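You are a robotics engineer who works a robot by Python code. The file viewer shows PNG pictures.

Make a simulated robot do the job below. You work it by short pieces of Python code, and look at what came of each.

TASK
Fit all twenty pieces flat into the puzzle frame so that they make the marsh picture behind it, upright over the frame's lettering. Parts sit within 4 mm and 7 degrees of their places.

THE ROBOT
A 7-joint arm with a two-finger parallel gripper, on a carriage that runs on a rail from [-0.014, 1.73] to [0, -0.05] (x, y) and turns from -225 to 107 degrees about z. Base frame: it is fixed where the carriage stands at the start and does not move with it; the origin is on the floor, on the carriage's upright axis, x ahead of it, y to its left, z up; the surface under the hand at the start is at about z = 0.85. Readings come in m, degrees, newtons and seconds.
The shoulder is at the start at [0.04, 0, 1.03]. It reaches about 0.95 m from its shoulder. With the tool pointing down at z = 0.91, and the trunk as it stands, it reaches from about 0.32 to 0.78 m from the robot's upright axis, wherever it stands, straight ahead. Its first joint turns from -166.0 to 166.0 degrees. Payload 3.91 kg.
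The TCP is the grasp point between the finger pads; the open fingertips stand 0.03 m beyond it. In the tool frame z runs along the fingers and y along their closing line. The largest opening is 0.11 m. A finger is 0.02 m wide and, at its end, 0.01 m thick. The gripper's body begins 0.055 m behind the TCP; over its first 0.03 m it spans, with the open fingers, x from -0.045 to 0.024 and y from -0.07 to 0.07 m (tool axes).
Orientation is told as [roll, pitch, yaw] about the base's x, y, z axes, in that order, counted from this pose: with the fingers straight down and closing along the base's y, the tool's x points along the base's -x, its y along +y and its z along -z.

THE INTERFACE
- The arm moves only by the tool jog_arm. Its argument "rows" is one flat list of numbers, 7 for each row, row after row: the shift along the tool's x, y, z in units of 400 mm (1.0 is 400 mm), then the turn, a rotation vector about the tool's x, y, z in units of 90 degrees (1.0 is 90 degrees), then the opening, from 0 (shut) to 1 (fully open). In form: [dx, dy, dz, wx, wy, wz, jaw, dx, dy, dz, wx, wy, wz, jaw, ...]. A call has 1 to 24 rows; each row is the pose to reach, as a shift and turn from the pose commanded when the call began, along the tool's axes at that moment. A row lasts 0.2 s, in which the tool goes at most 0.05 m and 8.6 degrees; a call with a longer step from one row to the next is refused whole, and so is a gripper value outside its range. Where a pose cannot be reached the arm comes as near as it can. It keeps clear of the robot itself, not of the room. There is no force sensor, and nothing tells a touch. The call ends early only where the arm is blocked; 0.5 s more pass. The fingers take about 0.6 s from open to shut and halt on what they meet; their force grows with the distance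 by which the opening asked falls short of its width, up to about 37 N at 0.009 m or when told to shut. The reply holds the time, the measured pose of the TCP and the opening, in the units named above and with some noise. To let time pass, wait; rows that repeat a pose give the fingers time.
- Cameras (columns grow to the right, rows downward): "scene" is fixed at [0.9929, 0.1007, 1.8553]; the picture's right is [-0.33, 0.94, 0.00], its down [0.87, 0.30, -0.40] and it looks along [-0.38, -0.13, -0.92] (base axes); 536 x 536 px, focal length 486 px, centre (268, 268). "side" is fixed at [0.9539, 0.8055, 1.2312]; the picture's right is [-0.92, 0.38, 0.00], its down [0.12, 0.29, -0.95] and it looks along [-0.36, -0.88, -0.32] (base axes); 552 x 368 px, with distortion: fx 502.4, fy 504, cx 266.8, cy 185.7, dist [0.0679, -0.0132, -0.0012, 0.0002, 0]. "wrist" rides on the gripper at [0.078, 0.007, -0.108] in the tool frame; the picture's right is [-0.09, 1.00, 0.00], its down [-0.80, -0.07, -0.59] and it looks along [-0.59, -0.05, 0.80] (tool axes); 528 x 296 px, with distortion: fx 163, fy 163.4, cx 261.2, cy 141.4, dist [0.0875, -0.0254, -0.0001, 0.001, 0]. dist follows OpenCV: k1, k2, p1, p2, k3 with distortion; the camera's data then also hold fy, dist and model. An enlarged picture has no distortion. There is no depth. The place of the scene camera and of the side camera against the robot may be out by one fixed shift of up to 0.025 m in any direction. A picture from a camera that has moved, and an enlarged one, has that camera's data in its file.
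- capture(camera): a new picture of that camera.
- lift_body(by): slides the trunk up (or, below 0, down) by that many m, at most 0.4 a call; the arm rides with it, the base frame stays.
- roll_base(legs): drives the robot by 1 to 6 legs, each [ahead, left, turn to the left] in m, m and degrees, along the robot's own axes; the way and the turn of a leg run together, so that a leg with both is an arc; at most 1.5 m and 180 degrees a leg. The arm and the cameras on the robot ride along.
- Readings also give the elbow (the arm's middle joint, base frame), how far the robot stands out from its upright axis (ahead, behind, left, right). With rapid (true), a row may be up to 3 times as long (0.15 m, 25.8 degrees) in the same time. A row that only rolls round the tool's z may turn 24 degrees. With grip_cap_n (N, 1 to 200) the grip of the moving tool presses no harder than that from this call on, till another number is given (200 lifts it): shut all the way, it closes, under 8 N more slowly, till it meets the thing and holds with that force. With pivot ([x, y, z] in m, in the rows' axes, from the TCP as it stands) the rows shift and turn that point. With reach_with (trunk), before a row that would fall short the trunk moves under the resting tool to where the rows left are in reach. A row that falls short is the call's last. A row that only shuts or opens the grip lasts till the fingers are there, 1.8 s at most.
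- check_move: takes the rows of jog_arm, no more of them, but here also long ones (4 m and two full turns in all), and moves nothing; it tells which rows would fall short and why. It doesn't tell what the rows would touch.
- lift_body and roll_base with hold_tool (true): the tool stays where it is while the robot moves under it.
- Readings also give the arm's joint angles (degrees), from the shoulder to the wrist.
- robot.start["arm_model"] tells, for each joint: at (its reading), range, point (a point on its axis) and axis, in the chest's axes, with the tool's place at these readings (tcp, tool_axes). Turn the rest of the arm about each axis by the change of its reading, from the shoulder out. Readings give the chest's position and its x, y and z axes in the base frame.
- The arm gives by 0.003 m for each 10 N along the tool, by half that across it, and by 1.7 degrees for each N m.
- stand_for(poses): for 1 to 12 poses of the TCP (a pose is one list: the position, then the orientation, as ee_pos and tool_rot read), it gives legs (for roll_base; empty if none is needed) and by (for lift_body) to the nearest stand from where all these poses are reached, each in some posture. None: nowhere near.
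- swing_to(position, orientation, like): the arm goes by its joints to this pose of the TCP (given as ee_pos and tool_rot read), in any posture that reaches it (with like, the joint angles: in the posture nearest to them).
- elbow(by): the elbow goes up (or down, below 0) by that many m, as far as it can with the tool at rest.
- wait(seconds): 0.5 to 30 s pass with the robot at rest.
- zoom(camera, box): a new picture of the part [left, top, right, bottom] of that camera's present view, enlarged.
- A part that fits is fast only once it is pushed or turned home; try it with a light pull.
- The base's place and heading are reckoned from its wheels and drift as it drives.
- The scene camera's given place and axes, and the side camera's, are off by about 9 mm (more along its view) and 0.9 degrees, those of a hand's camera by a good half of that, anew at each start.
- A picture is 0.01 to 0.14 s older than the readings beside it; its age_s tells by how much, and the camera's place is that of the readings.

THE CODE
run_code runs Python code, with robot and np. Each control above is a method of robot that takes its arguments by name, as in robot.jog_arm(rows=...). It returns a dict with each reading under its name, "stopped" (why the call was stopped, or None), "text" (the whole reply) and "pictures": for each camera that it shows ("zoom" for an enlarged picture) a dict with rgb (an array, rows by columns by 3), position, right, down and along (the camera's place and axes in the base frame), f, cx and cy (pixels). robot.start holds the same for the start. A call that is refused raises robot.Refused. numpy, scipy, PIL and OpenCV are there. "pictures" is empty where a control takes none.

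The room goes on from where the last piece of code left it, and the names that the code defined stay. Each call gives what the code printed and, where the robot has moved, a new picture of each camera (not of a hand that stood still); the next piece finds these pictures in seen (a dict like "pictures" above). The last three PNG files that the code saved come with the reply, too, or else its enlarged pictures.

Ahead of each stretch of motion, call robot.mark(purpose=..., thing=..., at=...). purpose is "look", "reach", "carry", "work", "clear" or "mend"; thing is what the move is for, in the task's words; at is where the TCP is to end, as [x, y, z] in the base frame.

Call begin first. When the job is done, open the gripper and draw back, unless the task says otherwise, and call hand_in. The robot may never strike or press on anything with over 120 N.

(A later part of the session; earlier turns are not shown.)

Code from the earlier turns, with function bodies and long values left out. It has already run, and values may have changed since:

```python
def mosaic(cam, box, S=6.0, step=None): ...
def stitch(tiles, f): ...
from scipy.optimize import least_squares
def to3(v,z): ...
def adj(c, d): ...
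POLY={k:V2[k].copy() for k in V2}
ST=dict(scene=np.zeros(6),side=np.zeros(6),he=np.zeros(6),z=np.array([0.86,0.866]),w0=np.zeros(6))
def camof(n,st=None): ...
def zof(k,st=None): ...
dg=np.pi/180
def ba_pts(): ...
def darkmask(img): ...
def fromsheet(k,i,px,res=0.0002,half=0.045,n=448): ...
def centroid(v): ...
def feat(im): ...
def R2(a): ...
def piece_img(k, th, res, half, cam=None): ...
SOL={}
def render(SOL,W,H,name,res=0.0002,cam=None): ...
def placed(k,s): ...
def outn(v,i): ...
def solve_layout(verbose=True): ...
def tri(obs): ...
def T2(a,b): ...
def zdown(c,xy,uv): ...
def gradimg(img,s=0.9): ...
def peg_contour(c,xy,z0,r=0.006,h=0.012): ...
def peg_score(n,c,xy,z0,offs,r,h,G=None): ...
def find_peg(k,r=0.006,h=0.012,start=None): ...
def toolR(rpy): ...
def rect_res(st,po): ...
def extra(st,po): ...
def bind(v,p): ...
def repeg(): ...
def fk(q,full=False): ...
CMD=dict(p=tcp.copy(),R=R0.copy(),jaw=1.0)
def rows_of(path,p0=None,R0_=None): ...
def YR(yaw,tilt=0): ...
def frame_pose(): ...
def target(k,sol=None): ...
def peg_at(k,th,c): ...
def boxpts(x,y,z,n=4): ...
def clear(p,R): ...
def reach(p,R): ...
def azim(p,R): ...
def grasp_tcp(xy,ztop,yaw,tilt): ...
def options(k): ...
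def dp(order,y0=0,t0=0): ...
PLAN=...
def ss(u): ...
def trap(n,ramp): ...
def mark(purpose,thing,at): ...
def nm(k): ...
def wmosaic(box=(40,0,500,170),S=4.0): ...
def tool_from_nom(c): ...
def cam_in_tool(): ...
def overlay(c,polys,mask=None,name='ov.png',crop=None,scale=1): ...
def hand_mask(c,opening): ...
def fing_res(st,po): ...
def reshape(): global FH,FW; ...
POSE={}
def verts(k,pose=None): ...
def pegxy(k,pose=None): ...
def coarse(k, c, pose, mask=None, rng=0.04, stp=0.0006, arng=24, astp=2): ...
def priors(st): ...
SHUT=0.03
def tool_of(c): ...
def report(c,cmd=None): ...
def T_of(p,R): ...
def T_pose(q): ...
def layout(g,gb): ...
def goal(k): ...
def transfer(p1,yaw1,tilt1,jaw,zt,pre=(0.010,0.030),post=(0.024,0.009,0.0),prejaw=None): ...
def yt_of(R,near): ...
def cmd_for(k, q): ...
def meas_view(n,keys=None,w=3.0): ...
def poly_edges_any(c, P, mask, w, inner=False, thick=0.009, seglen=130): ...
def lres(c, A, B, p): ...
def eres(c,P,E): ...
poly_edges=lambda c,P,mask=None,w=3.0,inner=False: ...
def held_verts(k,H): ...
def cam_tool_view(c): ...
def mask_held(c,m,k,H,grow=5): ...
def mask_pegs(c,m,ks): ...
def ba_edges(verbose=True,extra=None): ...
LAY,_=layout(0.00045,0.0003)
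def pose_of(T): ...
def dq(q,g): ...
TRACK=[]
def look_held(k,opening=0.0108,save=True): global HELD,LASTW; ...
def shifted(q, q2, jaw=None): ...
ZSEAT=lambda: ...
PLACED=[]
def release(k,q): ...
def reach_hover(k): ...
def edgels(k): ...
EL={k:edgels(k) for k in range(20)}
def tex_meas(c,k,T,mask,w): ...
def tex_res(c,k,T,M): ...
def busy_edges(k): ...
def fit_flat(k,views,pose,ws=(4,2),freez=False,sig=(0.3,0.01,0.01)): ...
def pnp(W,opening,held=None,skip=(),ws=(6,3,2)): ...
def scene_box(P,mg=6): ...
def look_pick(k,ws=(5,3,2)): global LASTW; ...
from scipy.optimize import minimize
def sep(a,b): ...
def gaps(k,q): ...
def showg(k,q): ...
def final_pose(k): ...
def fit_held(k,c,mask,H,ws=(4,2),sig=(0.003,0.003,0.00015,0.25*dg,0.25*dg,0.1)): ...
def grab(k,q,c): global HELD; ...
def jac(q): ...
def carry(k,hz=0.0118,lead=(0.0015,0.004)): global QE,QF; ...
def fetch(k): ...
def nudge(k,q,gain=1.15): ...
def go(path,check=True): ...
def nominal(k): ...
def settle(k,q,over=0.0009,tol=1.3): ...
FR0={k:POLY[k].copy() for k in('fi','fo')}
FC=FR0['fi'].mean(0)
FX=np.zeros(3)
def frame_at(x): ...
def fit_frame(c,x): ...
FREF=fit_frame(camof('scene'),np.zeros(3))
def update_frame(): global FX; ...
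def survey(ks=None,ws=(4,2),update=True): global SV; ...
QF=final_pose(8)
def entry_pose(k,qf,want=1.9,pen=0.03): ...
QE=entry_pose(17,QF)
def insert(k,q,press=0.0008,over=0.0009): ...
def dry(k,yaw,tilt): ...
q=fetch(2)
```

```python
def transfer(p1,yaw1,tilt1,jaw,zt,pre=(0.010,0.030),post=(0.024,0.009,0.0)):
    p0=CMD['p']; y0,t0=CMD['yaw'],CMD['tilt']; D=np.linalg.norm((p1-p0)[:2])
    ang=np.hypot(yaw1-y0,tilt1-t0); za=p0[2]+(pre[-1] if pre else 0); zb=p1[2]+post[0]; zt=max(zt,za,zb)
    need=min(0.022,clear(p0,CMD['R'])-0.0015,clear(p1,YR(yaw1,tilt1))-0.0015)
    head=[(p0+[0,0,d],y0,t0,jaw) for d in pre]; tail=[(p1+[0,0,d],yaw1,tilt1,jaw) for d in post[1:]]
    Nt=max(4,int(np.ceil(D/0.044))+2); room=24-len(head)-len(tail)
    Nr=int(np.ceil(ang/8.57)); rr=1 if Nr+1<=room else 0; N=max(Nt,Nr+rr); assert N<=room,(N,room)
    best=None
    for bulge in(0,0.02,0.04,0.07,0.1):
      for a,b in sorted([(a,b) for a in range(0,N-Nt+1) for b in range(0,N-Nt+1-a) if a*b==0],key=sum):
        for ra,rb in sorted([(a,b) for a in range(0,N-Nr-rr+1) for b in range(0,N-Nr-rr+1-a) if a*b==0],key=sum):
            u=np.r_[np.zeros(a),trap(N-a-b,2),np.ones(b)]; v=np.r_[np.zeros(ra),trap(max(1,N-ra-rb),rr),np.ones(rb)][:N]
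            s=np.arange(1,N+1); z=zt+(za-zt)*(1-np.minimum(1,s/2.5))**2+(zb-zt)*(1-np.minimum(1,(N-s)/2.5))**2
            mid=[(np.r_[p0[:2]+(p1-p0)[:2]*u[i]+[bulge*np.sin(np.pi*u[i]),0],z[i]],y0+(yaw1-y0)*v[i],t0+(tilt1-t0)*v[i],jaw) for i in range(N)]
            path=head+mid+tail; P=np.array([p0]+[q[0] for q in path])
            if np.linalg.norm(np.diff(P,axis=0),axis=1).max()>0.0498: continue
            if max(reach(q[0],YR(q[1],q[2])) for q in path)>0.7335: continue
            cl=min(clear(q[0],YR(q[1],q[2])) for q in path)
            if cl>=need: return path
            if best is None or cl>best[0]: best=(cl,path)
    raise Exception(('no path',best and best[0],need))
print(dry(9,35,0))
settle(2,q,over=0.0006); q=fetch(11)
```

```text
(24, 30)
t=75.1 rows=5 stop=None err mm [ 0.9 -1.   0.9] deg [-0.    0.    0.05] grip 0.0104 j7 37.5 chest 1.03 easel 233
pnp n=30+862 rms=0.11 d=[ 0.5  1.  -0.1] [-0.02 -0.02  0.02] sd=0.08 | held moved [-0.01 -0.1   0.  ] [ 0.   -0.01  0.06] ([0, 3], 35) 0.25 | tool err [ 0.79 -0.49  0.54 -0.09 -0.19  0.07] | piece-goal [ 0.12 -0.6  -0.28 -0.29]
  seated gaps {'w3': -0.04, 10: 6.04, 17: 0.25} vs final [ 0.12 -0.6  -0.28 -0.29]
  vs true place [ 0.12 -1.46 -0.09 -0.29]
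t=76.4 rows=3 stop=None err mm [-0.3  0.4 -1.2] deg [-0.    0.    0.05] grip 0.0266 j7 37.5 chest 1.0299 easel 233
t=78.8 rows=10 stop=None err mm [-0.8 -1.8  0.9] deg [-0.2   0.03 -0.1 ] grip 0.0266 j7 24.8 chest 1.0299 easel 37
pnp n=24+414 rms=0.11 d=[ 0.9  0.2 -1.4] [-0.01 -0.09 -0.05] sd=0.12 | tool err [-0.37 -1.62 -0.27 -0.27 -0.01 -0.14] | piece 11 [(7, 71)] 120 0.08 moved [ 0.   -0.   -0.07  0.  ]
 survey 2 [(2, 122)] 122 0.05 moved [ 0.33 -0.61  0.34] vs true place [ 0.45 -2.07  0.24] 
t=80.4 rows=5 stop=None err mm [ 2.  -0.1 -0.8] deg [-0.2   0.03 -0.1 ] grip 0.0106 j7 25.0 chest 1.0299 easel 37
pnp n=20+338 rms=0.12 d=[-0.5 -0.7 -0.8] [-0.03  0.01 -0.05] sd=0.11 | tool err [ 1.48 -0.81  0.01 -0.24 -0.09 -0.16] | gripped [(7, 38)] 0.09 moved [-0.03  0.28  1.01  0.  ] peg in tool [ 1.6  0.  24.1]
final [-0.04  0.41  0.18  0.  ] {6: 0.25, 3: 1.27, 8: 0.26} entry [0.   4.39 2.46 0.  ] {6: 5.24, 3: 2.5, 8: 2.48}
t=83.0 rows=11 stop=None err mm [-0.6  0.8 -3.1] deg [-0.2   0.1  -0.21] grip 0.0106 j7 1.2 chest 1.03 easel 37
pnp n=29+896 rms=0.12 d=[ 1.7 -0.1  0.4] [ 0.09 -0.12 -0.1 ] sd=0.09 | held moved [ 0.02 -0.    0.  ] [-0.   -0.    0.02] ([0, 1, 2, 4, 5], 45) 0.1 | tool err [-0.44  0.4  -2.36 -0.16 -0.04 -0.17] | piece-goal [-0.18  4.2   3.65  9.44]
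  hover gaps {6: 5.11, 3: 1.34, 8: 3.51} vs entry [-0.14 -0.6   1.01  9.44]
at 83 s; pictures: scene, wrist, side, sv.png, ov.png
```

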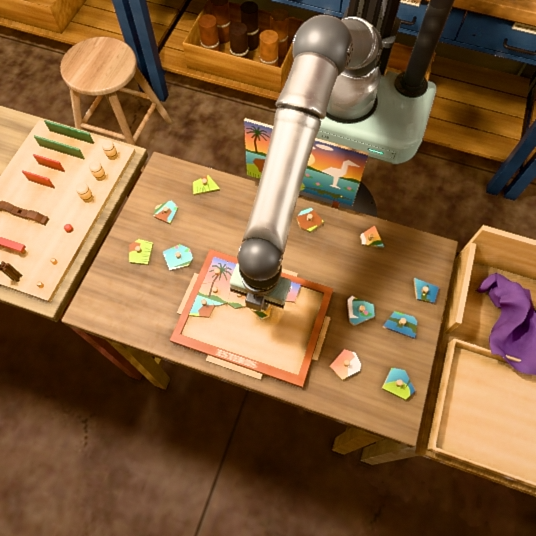

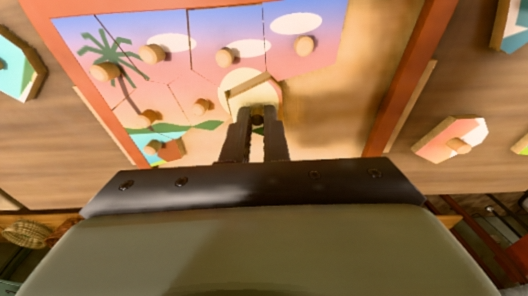

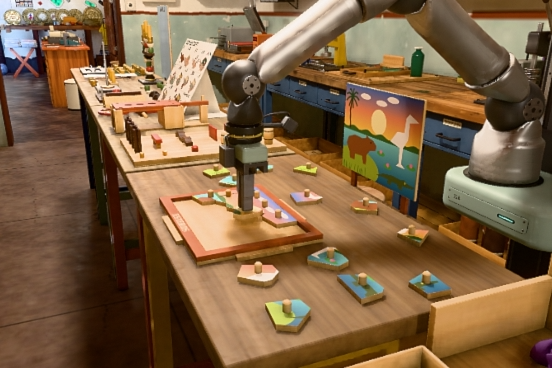

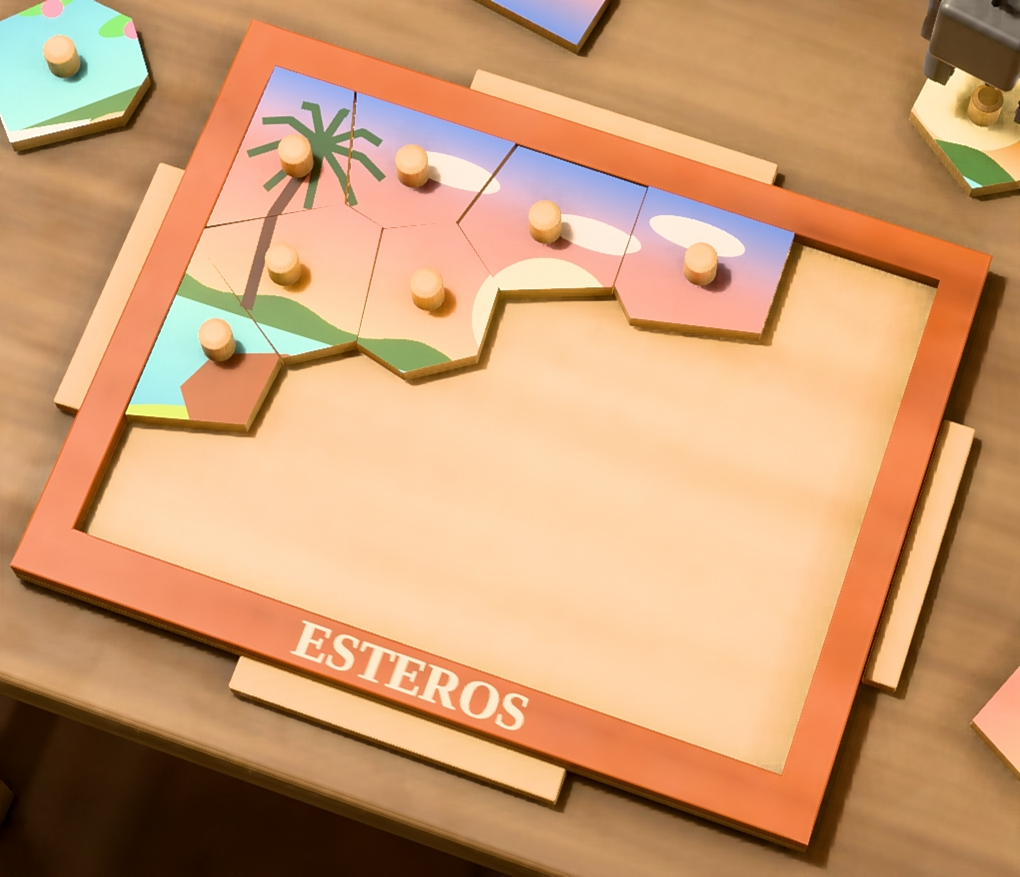

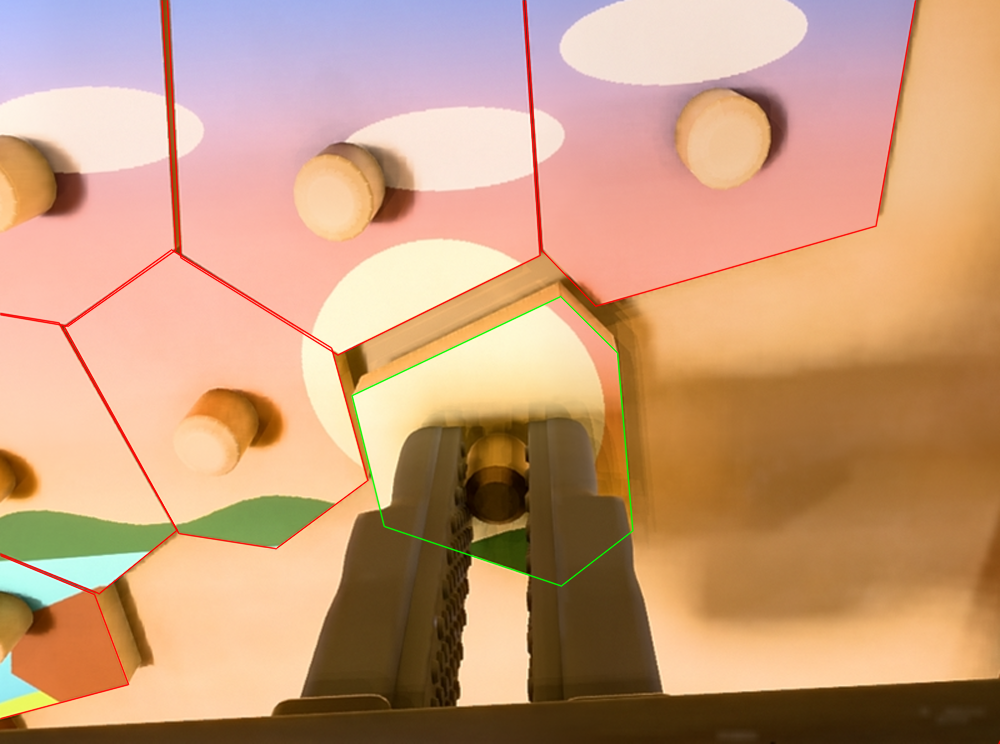

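```python
def insert(k,q,press=0.0008,over=0.0009):
    ge=min(gaps(k,QE).values()); qi=QE.copy(); dr=np.r_[0,0.3*(TRACK[-1][1][:3]-[0.3,-0.4,0])/1000]  # the tracking error fades
    for a in np.linspace(0,1,11):
        qi=np.r_[QF[0],q[1:3]+(QE-q)[1:3]*a,QF[3]]
        if min(gaps(k,qi).values())>=min(ge-0.0001,0.002): break
    mv=np.linalg.norm((qi-q)[1:3]); path=[]; d=(QF-qi)[1:3]; L=np.linalg.norm(d); qf=QF+np.r_[0,d/max(L,0.002)*over,0]+dr
    if mv>0.008: path.append(shifted(q,np.r_[(qi[:3]+np.r_[qi[0],q[1:3]])/2,q[3]+0.0005]))
    if mv>0.0007: path.append(shifted(q,np.r_[qi[:3],max(q[3]-0.0012,min(q[3],QF[3]+0.011))]))
    qi=qi+dr*0.5
    path+=[shifted(q,qi+[0,0,0,0.007]),shifted(q,qi+[0,0,0,0.003])]
    for f in ((0.67,) if L<0.007 else (0.25,0.6,0.87)): path.append(shifted(q,qi+(qf-qi)*f+[0,0,0,0.0014]))
    path+=[shifted(q,qf+[0,0,0,0.0006]),shifted(q,qf+[0,0,0,-press])]
    mark('carry',nm(k),cmd_for(k,QF)[0])
    go(path); q=look_held(k); print('  seated gaps',showg(k,q),'vs final',dq(q,QF)); return q
carry.__defaults__=(0.013,(0.003,0.004))
settle(11,q,over=0.0009); q=fetch(9)
```

```text
t=84.5 rows=6 stop=None err mm [1.  1.4 0.4] deg [-0.2  -0.1   0.25] grip 0.0106 j7 0.5 chest 1.03 easel 178
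pnp n=25+857 rms=0.14 d=[-0.5 -0.8 -0.3] [-0.   -0.07  0.05] sd=0.09 | held moved [ 0.05 -0.01 -0.  ] [-0.   -0.   -0.13] ([2, 4], 45) 0.08 | tool err [ 0.16  0.35 -0.19 -0.14 -0.03  0.15] | piece-goal [ 0.15  0.09 -0.15  0.66]
  seated gaps {6: -0.24, 3: 1.29, 8: -0.02} vs final [ 0.19 -0.32 -0.33  0.66]
  vs true place [ 0.14 -0.36 -1.39  0.66]
t=85.9 rows=3 stop=None err mm [ 0.2  0.6 -1.8] deg [-0.2  -0.1   0.25] grip 0.0266 j7 0.3 chest 1.03 easel 178
t=87.7 rows=7 stop=None err mm [0.5 1.  0.8] deg [ 0.06 -0.08 -0.2 ] grip 0.0266 j7 -36.4 chest 1.03 easel 33
pnp n=19+643 rms=0.08 d=[ 1.5  0.5 -1.6] [-0.    0.03 -0.03] sd=0.18 | tool err [ 0.41  1.01  0.75  0.1  -0.15 -0.15] | piece 9 [(6, 66)] 80 0.08 moved [-0.11 -0.05 -0.06 -0.  ]
 survey 6 [(0, 103)] 113 0.02 moved [ 0.26 -0.18 -0.1 ] vs true place [ 0.1   0.38 -0.42] 
 survey 11 [(2, 111)] 120 0.04 moved [ 0.08 -0.22  0.35] vs true place [ 0.22 -0.58 -1.04] 
t=89.5 rows=5 stop=None err mm [ 0.8 -0.  -0.3] deg [ 0.   0.  -0.2] grip 0.0104 j7 -36.0 chest 1.03 easel 33
pnp n=15+475 rms=0.09 d=[ 0.6  0.3 -0.1] [0.01 0.   0.04] sd=0.17 | tool err [ 0.68  0.03 -0.44  0.1  -0.07 -0.25] | gripped [(6, 52)] 0.1 moved [ 0.26  0.67 -0.67  0.  ] peg in tool [-0.4 -0.  23.2]
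final [-0.05 -0.01  0.48  0.  ] {'w0': 0.27, 'w1': 1.74, 3: 0.25} entry [0.   1.29 0.76 0.  ] {'w0': 1.56, 'w1': 0.99, 3: 0.99}
t=94.8 rows=24 stop=None err mm [-1.6 -1.9 -1.6] deg [ 0.   -0.14 -0.03] grip 0.0104 j7 130.7 chest 1.0304 easel 29
pnp n=24+567 rms=0.14 d=[-0.5  1.   0.3] [-0.03 -0.06  0.02] sd=0.11 | held moved [-0.02 -0.06 -0.01] [ 0.  -0.   0.1] ([0, 1, 3, 4], 52) 0.17 | tool err [-1.03 -1.55 -0.41 -0.   -0.04 -0.04] | piece-goal [ 0.01  0.05  0.33 12.58]
  hover gaps {'w0': 0.35, 'w1': 1.92, 3: 0.07} vs entry [ 0.06 -1.23 -0.91 12.58]
at 95 s; pictures: scene, wrist, side, sv.png, ov.png
```

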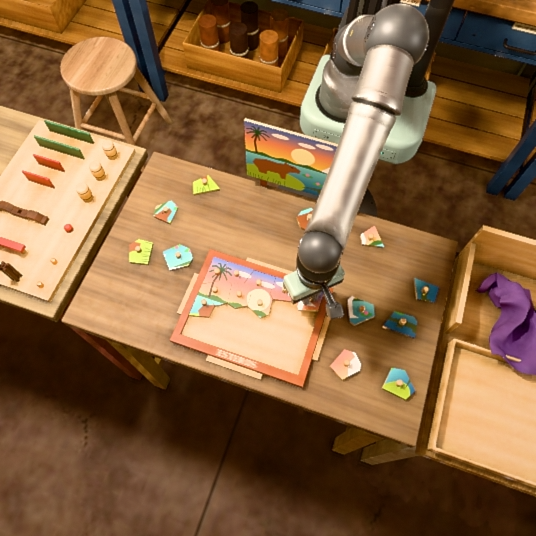

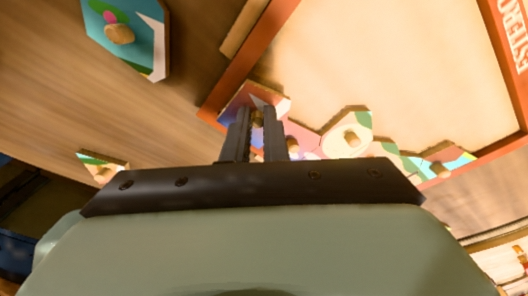

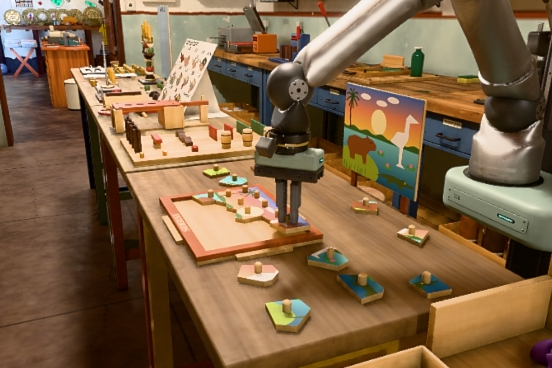

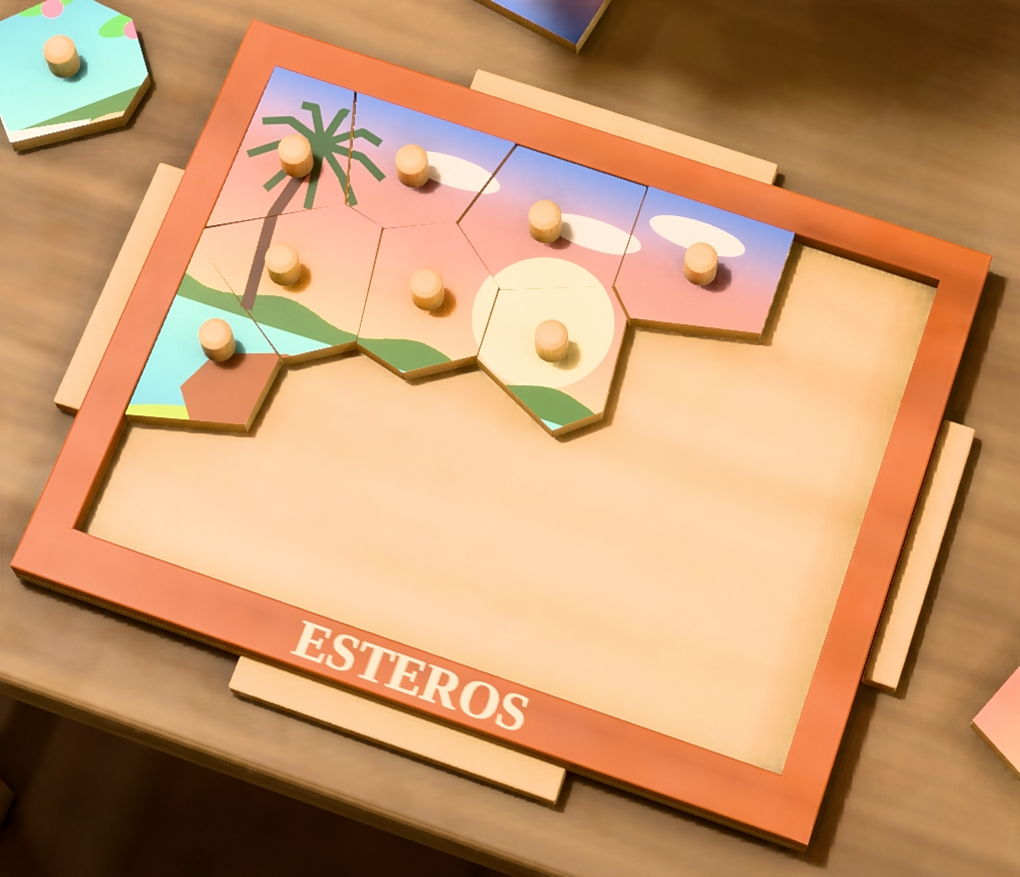

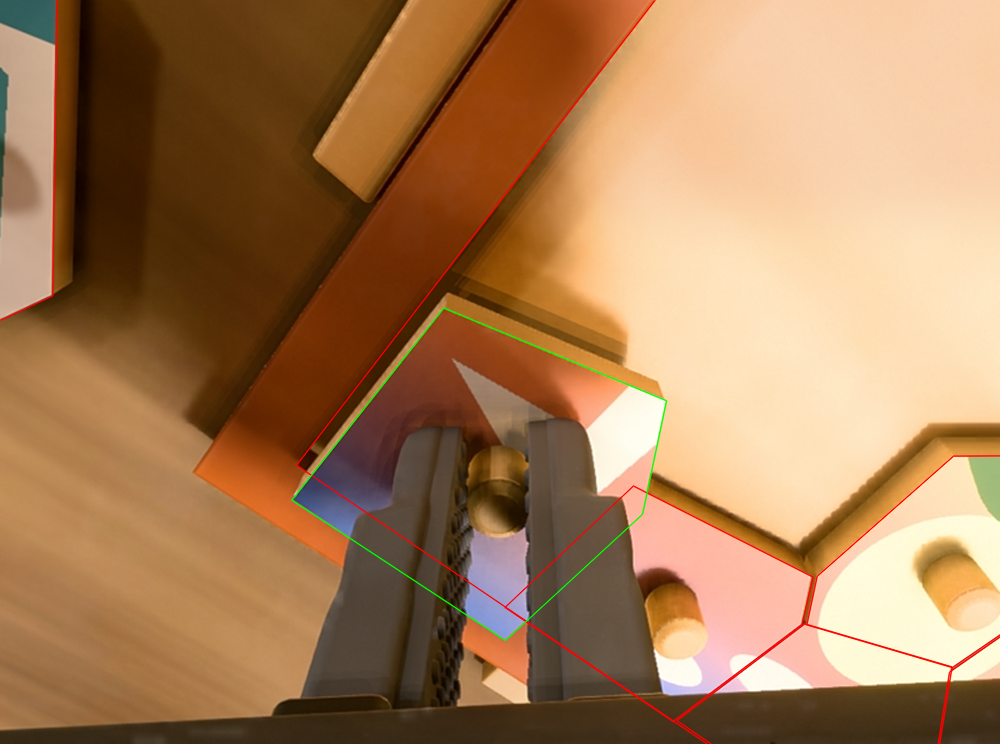

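```python
def enter(k,q,depth=0.0055):
    dr=np.r_[0,0.2*(TRACK[-1][1][:3]-[0.3,-0.4,0])/1000]
    mark('carry',nm(k),cmd_for(k,QF)[0])
    go([shifted(q,QE+dr*0.5+[0,0,0,0.0108]),shifted(q,QE+dr+[0,0,0,0.008]),shifted(q,QE+dr+[0,0,0,depth])])
    q=look_held(k); print('  entry gaps',showg(k,q),'vs entry',dq(q,QE)); return q
QE=QE+[0,0.0017,0,0]; print(showg(9,QE))
q=enter(9,q)
```

```text
{'w0': 3.26, 'w1': 1.01, 3: 0.97}
t=95.6 rows=3 stop=None err mm [ 2.2 -1.6  0.4] deg [ 0.   -0.14  0.03] grip 0.0104 j7 130.7 chest 1.0304 easel 180
pnp n=22+438 rms=0.17 d=[-0.7  1.1  0.4] [ 0.07 -0.08  0.03] sd=0.11 | held moved [-0.01 -0.   -0.01] [ 0.   -0.    0.02] ([0, 1, 3, 4], 52) 0.17 | tool err [ 0.25 -0.82  0.53  0.01 -0.04  0.05] | piece-goal [0.05 3.99 1.74 6.35]
  entry gaps {'w0': 4.33, 'w1': 0.55, 3: 1.4} vs entry [0.1  1.01 0.5  6.35]
at 96 s; pictures: scene, wrist, side, ov.png
```

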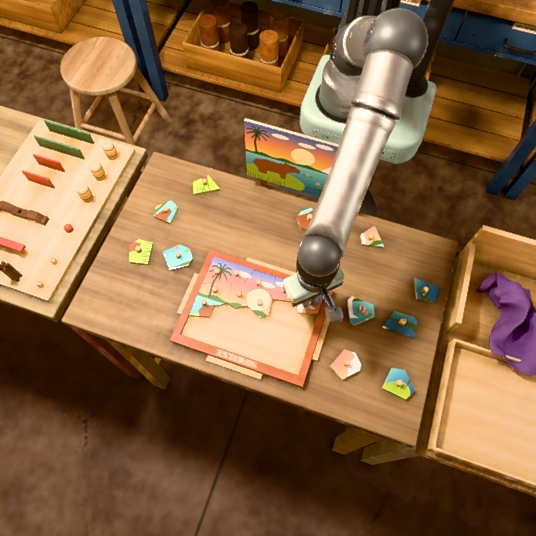

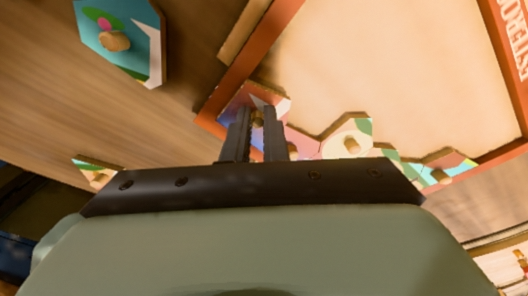

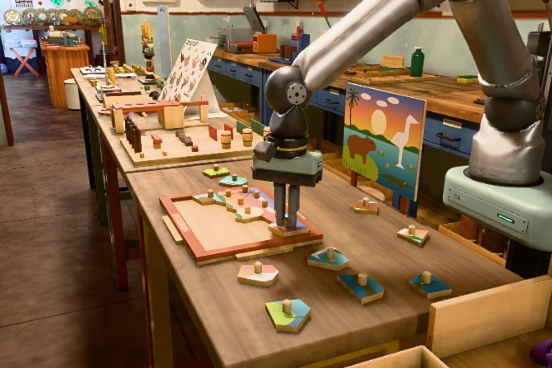

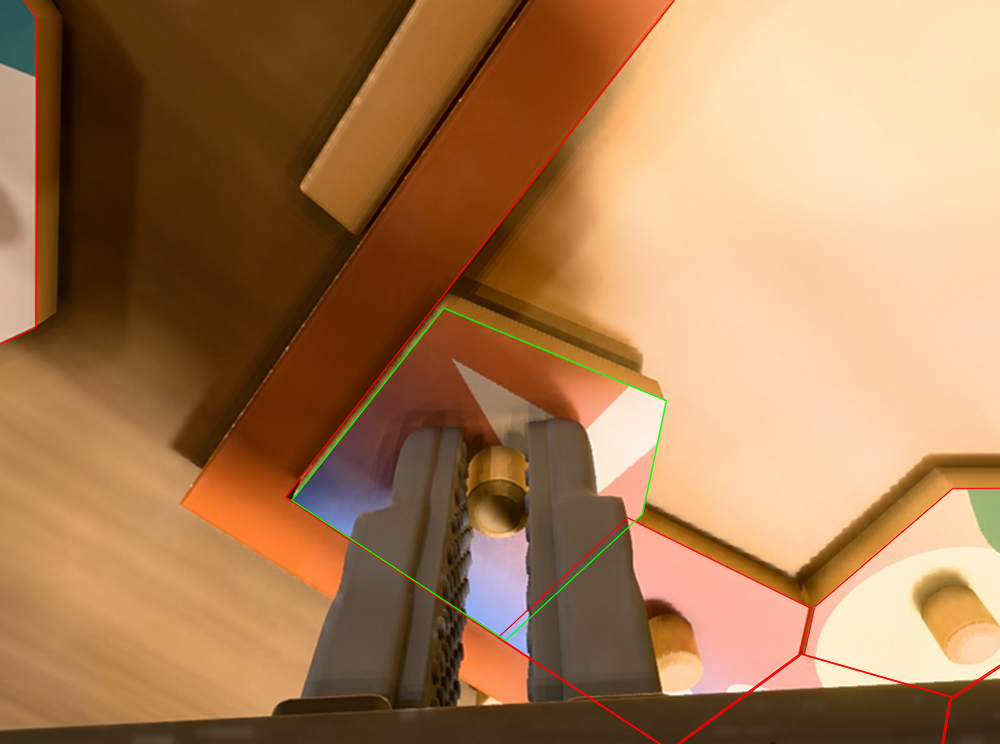

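```python
def home(k,q,over=0.0009,press=0.0008):
    dr=np.r_[0,0.3*(TRACK[-1][1][:3]-[0.3,-0.4,0])/1000]; qi=np.r_[q[:3],QF[3]]
    d=(QF-qi)[1:3]; L=np.linalg.norm(d); qf=QF+np.r_[0,d/max(L,0.002)*over,0]+dr; path=[shifted(q,qi+[0,0,0,0.003])]
    for f in ((0.67,) if L<0.007 else (0.25,0.6,0.87)): path.append(shifted(q,qi+(qf-qi)*f+[0,0,0,0.0014]))
    path+=[shifted(q,qf+[0,0,0,0.0006]),shifted(q,qf+[0,0,0,-press])]
    mark('carry',nm(k),cmd_for(k,QF)[0]); go(path); q=look_held(k); print('  seated gaps',showg(k,q),'vs final',dq(q,QF)); return q
def letgo(k,q,tol=1.3):
    d=dq(q,QF); dn=dq(q,nominal(k)); print('  vs true place',dn)
    assert -0.9<d[3]<1.4 and abs(d[0])<1.5,'not flat'
    assert np.hypot(dn[1],dn[2])<3.2 and max(d[1],d[2])<tol,'off'
    release(k,q)
QF[2]=QE[2]
q=home(9,q); letgo(9,q); q=fetch(18)
```

```text
t=96.6 rows=4 stop=None err mm [2.  0.3 1. ] deg [ 0.   -0.28  0.14] grip 0.0104 j7 130.5 chest 1.0304 easel 175
pnp n=20+429 rms=0.17 d=[-0.9 -0.1 -0.8] [ 0.01  0.05 -0.02] sd=0.10 | held moved [0.02 0.11 0.  ] [-0.    0.   -0.16] ([0, 1], 52) 0.18 | tool err [ 0.5  -0.29  2.03  0.02 -0.18  0.15] | piece-goal [-0.11 -0.57  1.63  0.85]
  seated gaps {'w0': -0.31, 'w1': 0.56, 3: 1.43} vs final [-0.06 -0.57  0.39  0.85]
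  vs true place [-0.11 -0.46 -0.47  0.85]
t=97.9 rows=3 stop=None err mm [ 0.9 -0.2 -1. ] deg [ 0.   -0.28  0.14] grip 0.0265 j7 130.9 chest 1.0304 easel 175
t=101.9 rows=18 stop=None err mm [ 0.8 -1.5 -0.3] deg [0.  0.  0.1] grip 0.0265 j7 18.6 chest 1.0304 easel 175
pnp n=19+131 rms=0.11 d=[ 1.  -2.1 -0.7] [-0.08  0.02 -0.04] sd=0.25 | tool err [ 0.9  -1.71  0.23  0.04 -0.17  0.09] | piece 18 [(5, 50)] 53 0.12 moved [-0.17 -0.06 -0.14 -0.  ]
 survey 9 [(2, 80)] 80 0.03 moved [ 0.19  0.15 -0.1 ] vs true place [ 0.08 -0.3  -0.58] 
t=103.7 rows=5 stop=None err mm [ 1.1 -0.6  0.8] deg [0.  0.1 0. ] grip 0.0107 j7 18.9 chest 1.0304 easel 254
pnp n=12+129 rms=0.12 d=[-0.6 -0.3 -0.4] [0.02 0.07 0.06] sd=0.28 | tool err [ 0.51 -0.47  0.38  0.1  -0.01  0.05] | gripped [(5, 31)] 0.13 moved [ 0.16  0.12  1.37 -0.  ] peg in tool [-0.5  0.1 24.3]
final [0. 0. 0. 0.] {3: 0.61, 11: 0.27, 9: 1.96} entry [0.   4.37 2.59 0.  ] {3: 5.44, 11: 2.42, 9: 2.44}
t=106.5 rows=12 stop=None err mm [ 0.5 -0.4 -0.8] deg [0.02 0.14 0.06] grip 0.0107 j7 56.4 chest 1.03 easel 213
pnp n=18+332 rms=0.09 d=[-0.1 -0.  -0.7] [-0.02  0.04  0.  ] sd=0.20 | held moved [ 0.04 -0.03 -0.01] [-0.    0.    0.09] ([0, 1, 2, 4, 5], 31) 0.23 | tool err [ 0.16 -0.36  0.14  0.06  0.15  0.02] | piece-goal [ 0.11  4.28  2.94 13.13]
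  hover gaps {3: 5.39, 11: 2.79, 9: 2.1} vs entry [ 0.11 -0.08  0.34 13.13]
at 106 s; pictures: scene, wrist, side, sv.png, ov.png
```

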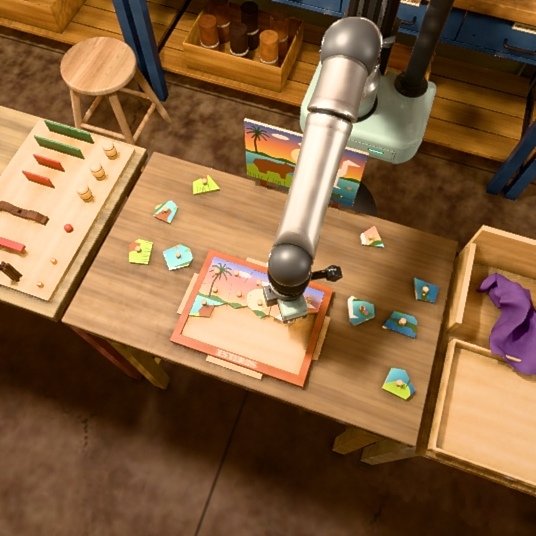

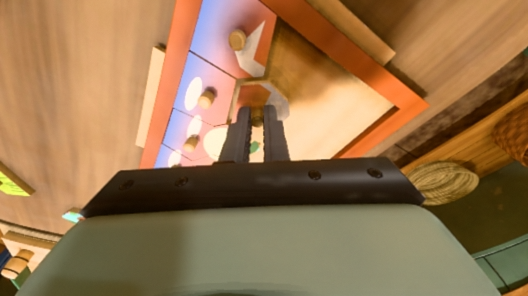

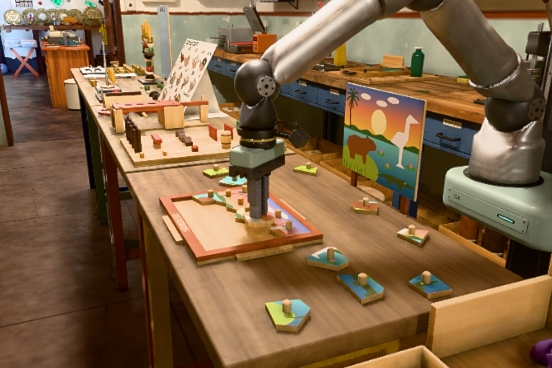

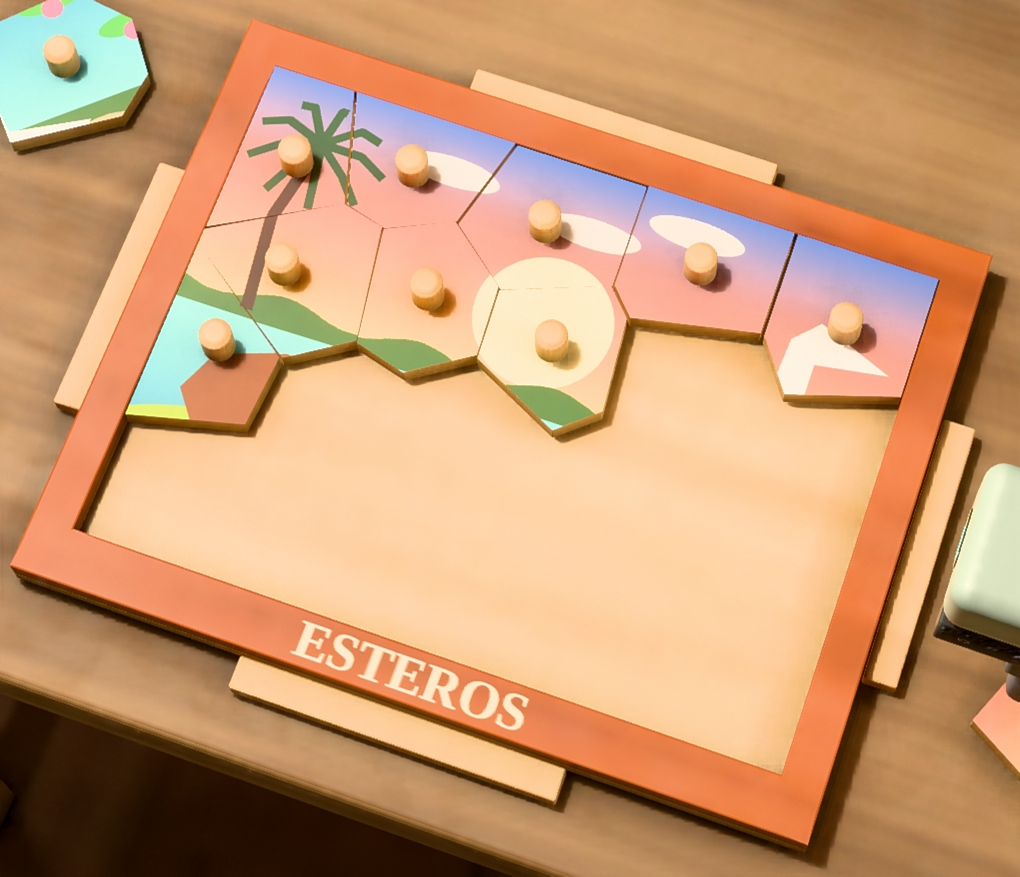

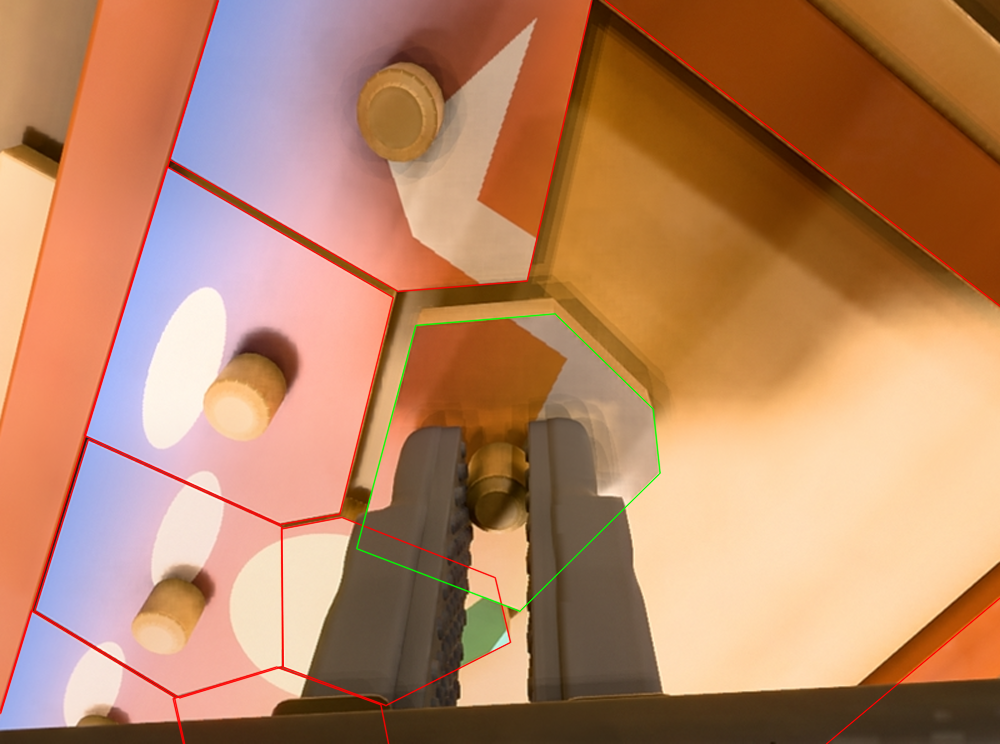

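```python
def settle(k,q,over=0.0007,tol=1.3):
    q=insert(k,q,over=over); letgo(k,q,tol); return q
settle(18,q); q=fetch(5)
```

```text
t=107.7 rows=5 stop=None err mm [ 1.6 -0.7  0.9] deg [0.02 0.14 0.17] grip 0.0107 j7 56.0 chest 1.03 easel 208
pnp n=16+312 rms=0.10 d=[ 0.3  0.  -1.9] [ 0.09 -0.    0.04] sd=0.20 | held moved [-0.1  0.  -0. ] [-0.    0.   -0.16] ([1, 2], 31) 0.1 | tool err [ 0.21 -0.83  0.93  0.04  0.07  0.18] | piece-goal [-0.   -0.62 -0.85  0.03]
  seated gaps {3: -0.18, 11: -0.52, 9: 2.29} vs final [-0.   -0.62 -0.85  0.03]
  vs true place [-0.   -1.05 -2.65  0.03]
t=109.0 rows=3 stop=None err mm [ 0.  -1.  -1.8] deg [0.02 0.14 0.17] grip 0.0267 j7 56.0 chest 1.03 easel 208
t=111.5 rows=10 stop=None err mm [-2.1 -0.4  0.1] deg [0.  0.  0.1] grip 0.0267 j7 25.3 chest 1.03 easel 27
pnp n=6+63 rms=0.18 d=[-0.9  0.4 -0.4] [-0.06 -0.1   0.05] sd=0.55 | tool err [-2.44 -1.45 -0.72 -0.09 -0.21 -0.04] | piece 5 [(5, 32)] 79 0.47 moved [ 0.44 -0.47 -0.61  0.  ]
 survey 18 [(2, 53)] 53 0.06 moved [0.32 0.01 0.21] vs true place [ 0.32 -1.04 -2.43] 
t=113.3 rows=5 stop=None err mm [-1.5 -0.4  0.7] deg [0.  0.  0.1] grip 0.0106 j7 26.0 chest 1.03 easel 28
pnp n=5+71 rms=0.11 d=[-0.3 -0.4  1.3] [-0.01 -0.04  0.03] sd=0.44 | tool err [-0.97 -0.67  0.23 -0.04 -0.04 -0.03] | gripped [(2, 10)] 0.15 moved [-0.37  0.81  0.7   0.  ] peg in tool [ 0.7 -0.  24.6]
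final [0. 0. 0. 0.] {'w1': 2.53, 9: 0.33, 18: 1.13} entry [0.   3.67 0.34 0.  ] {'w1': 2.22, 9: 3.93, 18: 2.21}
t=116.1 rows=12 stop=None err mm [ 0.3 -1.8  1.7] deg [-0.12  0.19 -0.04] grip 0.0106 j7 39.0 chest 1.03 easel 28
pnp n=12+701 rms=0.08 d=[ 0.4  0.2 -0.2] [0.02 0.03 0.04] sd=0.17 | held moved [ 0.04 -0.03 -0.  ] [0.   0.   0.09] ([0, 3], 13) 0.13 | tool err [-0.27 -1.99  1.23 -0.11  0.11  0.05] | piece-goal [ 0.14  3.18 -1.04 14.22]
  hover gaps {'w1': 3.57, 9: 3.04, 18: 0.78} vs entry [ 0.14 -0.5  -1.38 14.22]
at 116 s; pictures: scene, wrist, side, sv.png, ov.png
```

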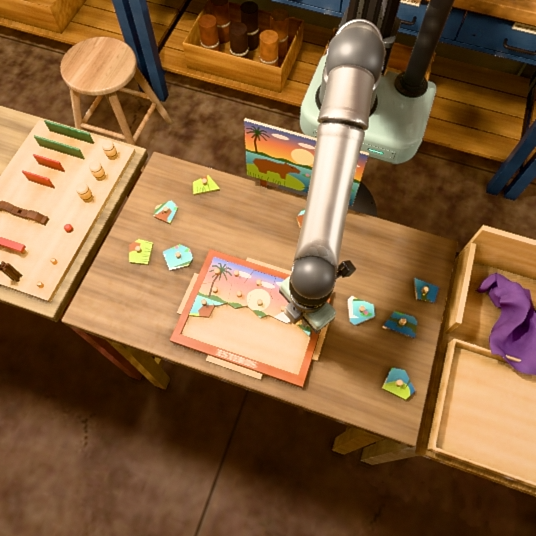

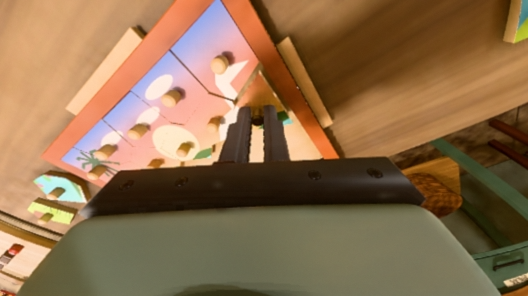

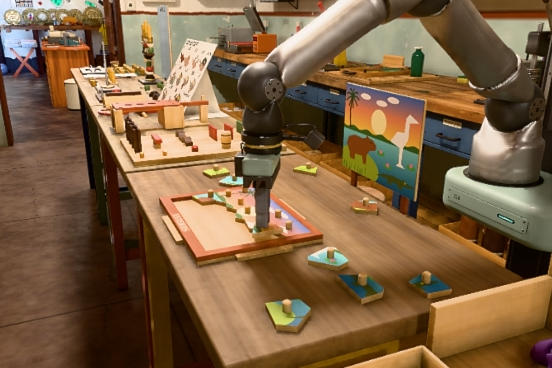

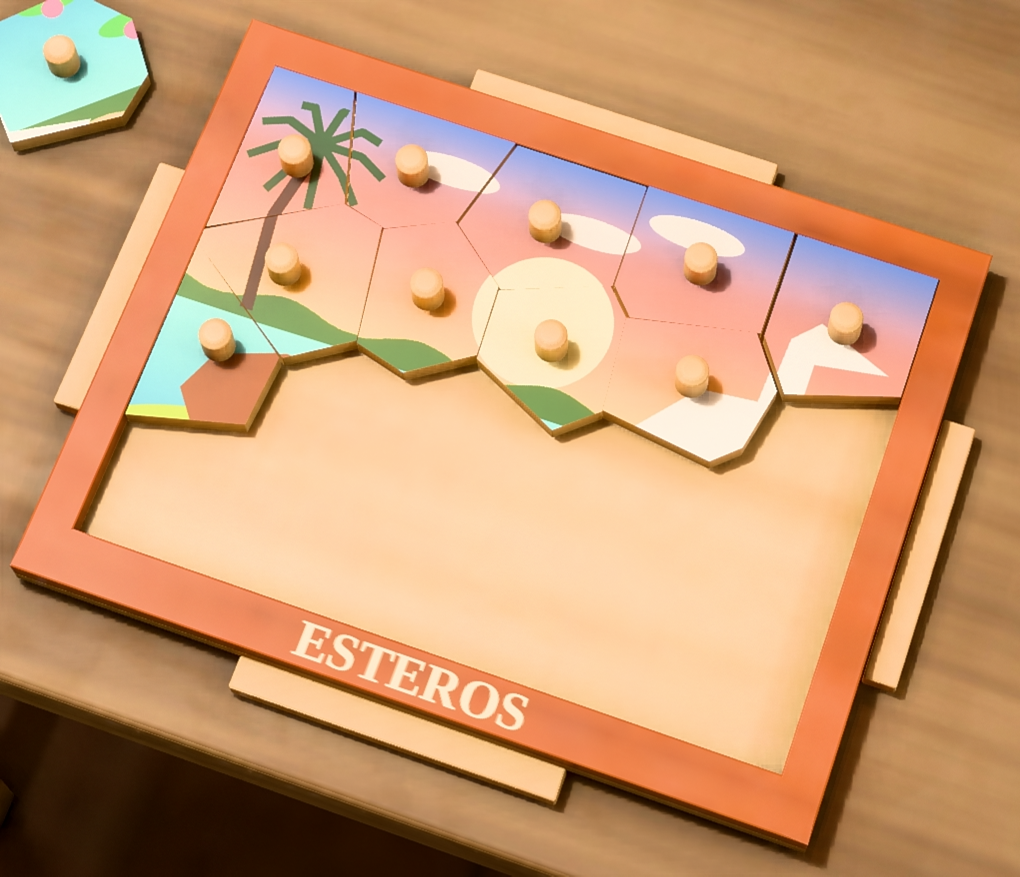

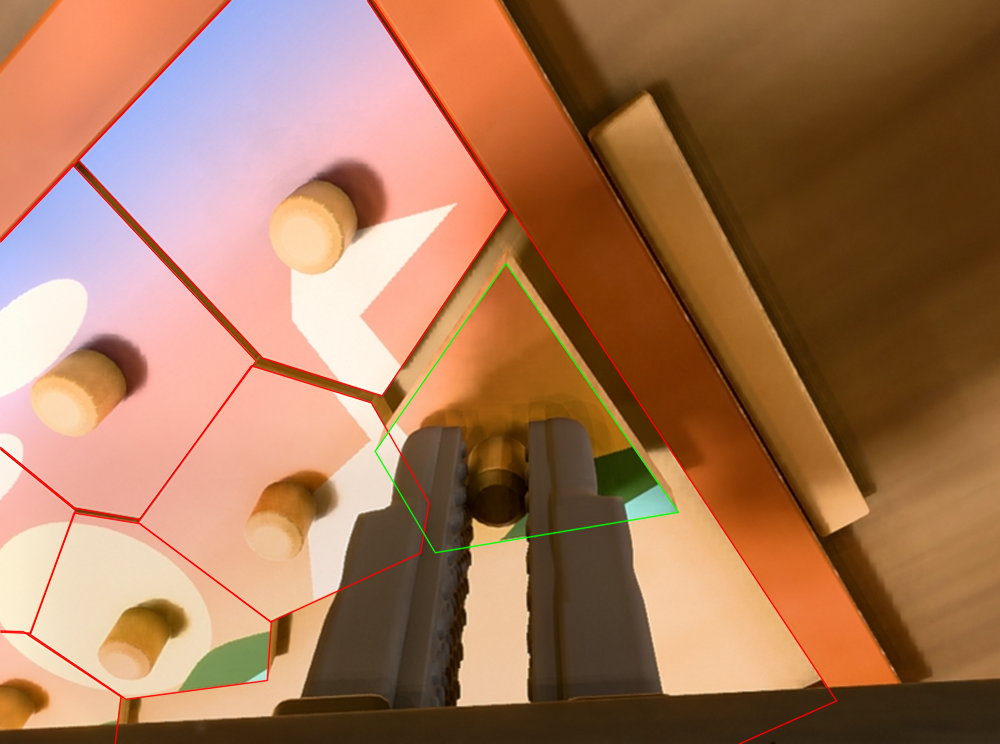

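```python
for k in(5,15): LAY[k]=LAY[k].copy(); LAY[k][2]=SOL[k][2]-0.0011
QF=final_pose(5); print(dq(QF,nominal(5)),showg(5,QF))
settle(5,q,over=0.0005); q=fetch(7)
```

```text
[-0.   -0.45 -1.1   0.  ] {'w1': 1.26, 9: 0.72, 18: 2.36}
t=117.6 rows=6 stop=None err mm [0.3 0.  1.1] deg [-0.17  0.1   0.1 ] grip 0.0106 j7 40.3 chest 1.0307 easel 199
pnp n=6+523 rms=0.09 d=[-0.1  0.1 -1.5] [ 0.1   0.02 -0.03] sd=0.17 | held moved [-0.09  0.17 -0.  ] [ 0.   -0.   -0.12] ([], 12) 0.06 | tool err [-0.32 -1.03  1.51 -0.12  0.06  0.22] | piece-goal [ 0.05 -0.78  0.78 -0.15]
  seated gaps {'w1': 0.5, 9: 0.24, 18: 2.98} vs final [ 0.05 -0.78  0.78 -0.15]
  vs true place [ 0.04 -1.23 -0.32 -0.15]
t=118.8 rows=3 stop=None err mm [ 0.3 -3.3 -0.7] deg [-0.09  0.05  0.1 ] grip 0.0266 j7 40.0 chest 1.0306 easel 199
t=121.8 rows=13 stop=None err mm [ 0.6 -1.3  0.4] deg [ 0.  -0.1  0.2] grip 0.0266 j7 -29.7 chest 1.0306 easel 78
pnp n=6+129 rms=0.08 d=[-0.  -0.1  0.2] [ 0.08  0.13 -0.04] sd=0.39 | tool err [ 1.89 -0.5   0.59  0.07  0.    0.16] | piece 7 [(6, 119)] 191 0.2 moved [ 0.01  0.09  0.13 -0.  ]
 survey 5 [(2, 79)] 79 0.12 moved [ 0.16 -0.12 -0.13] vs true place [ 0.2  -1.35 -0.46] 
t=123.7 rows=5 stop=None err mm [ 0.6 -0.9  0.1] deg [ 0.  -0.1  0.2] grip 0.0106 j7 -29.6 chest 1.0306 easel 128
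pnp n=4+8 rms=0.15 d=[ 0.6  0.1 -0.3] [0.01 0.05 0.02] sd=0.34 | tool err [ 1.13 -0.18 -0.12  0.07 -0.15  0.1 ] | gripped [(4, 58)] 0.26 moved [-0.12  0.03  0.26 -0.  ] peg in tool [-0.7 -0.1 23.6]
final [0. 0. 0. 0.] {8: 1.22, 11: 0.53} entry [ 0.    2.15 -0.36  0.  ] {8: 2.81, 11: 2.63}
t=127.0 rows=14 stop=None err mm [ 0.6 -1.5  0.3] deg [-0.06 -0.13  0.17] grip 0.0106 j7 62.7 chest 1.031 easel 94
pnp n=18+693 rms=0.08 d=[ 0.8 -0.4 -1.1] [ 0.06 -0.01 -0.06] sd=0.12 | held moved [ 0.   -0.15 -0.  ] [-0.    0.01 -0.08] ([0, 1, 4], 58) 0.28 | tool err [ 0.1  -1.33  0.82 -0.07 -0.1   0.16] | piece-goal [ 0.08  2.11 -1.19 13.81]
  hover gaps {8: 2.34, 11: 2.97} vs entry [ 0.08 -0.04 -0.83 13.81]
at 127 s; pictures: scene, wrist, side, sv.png, ov.png
```

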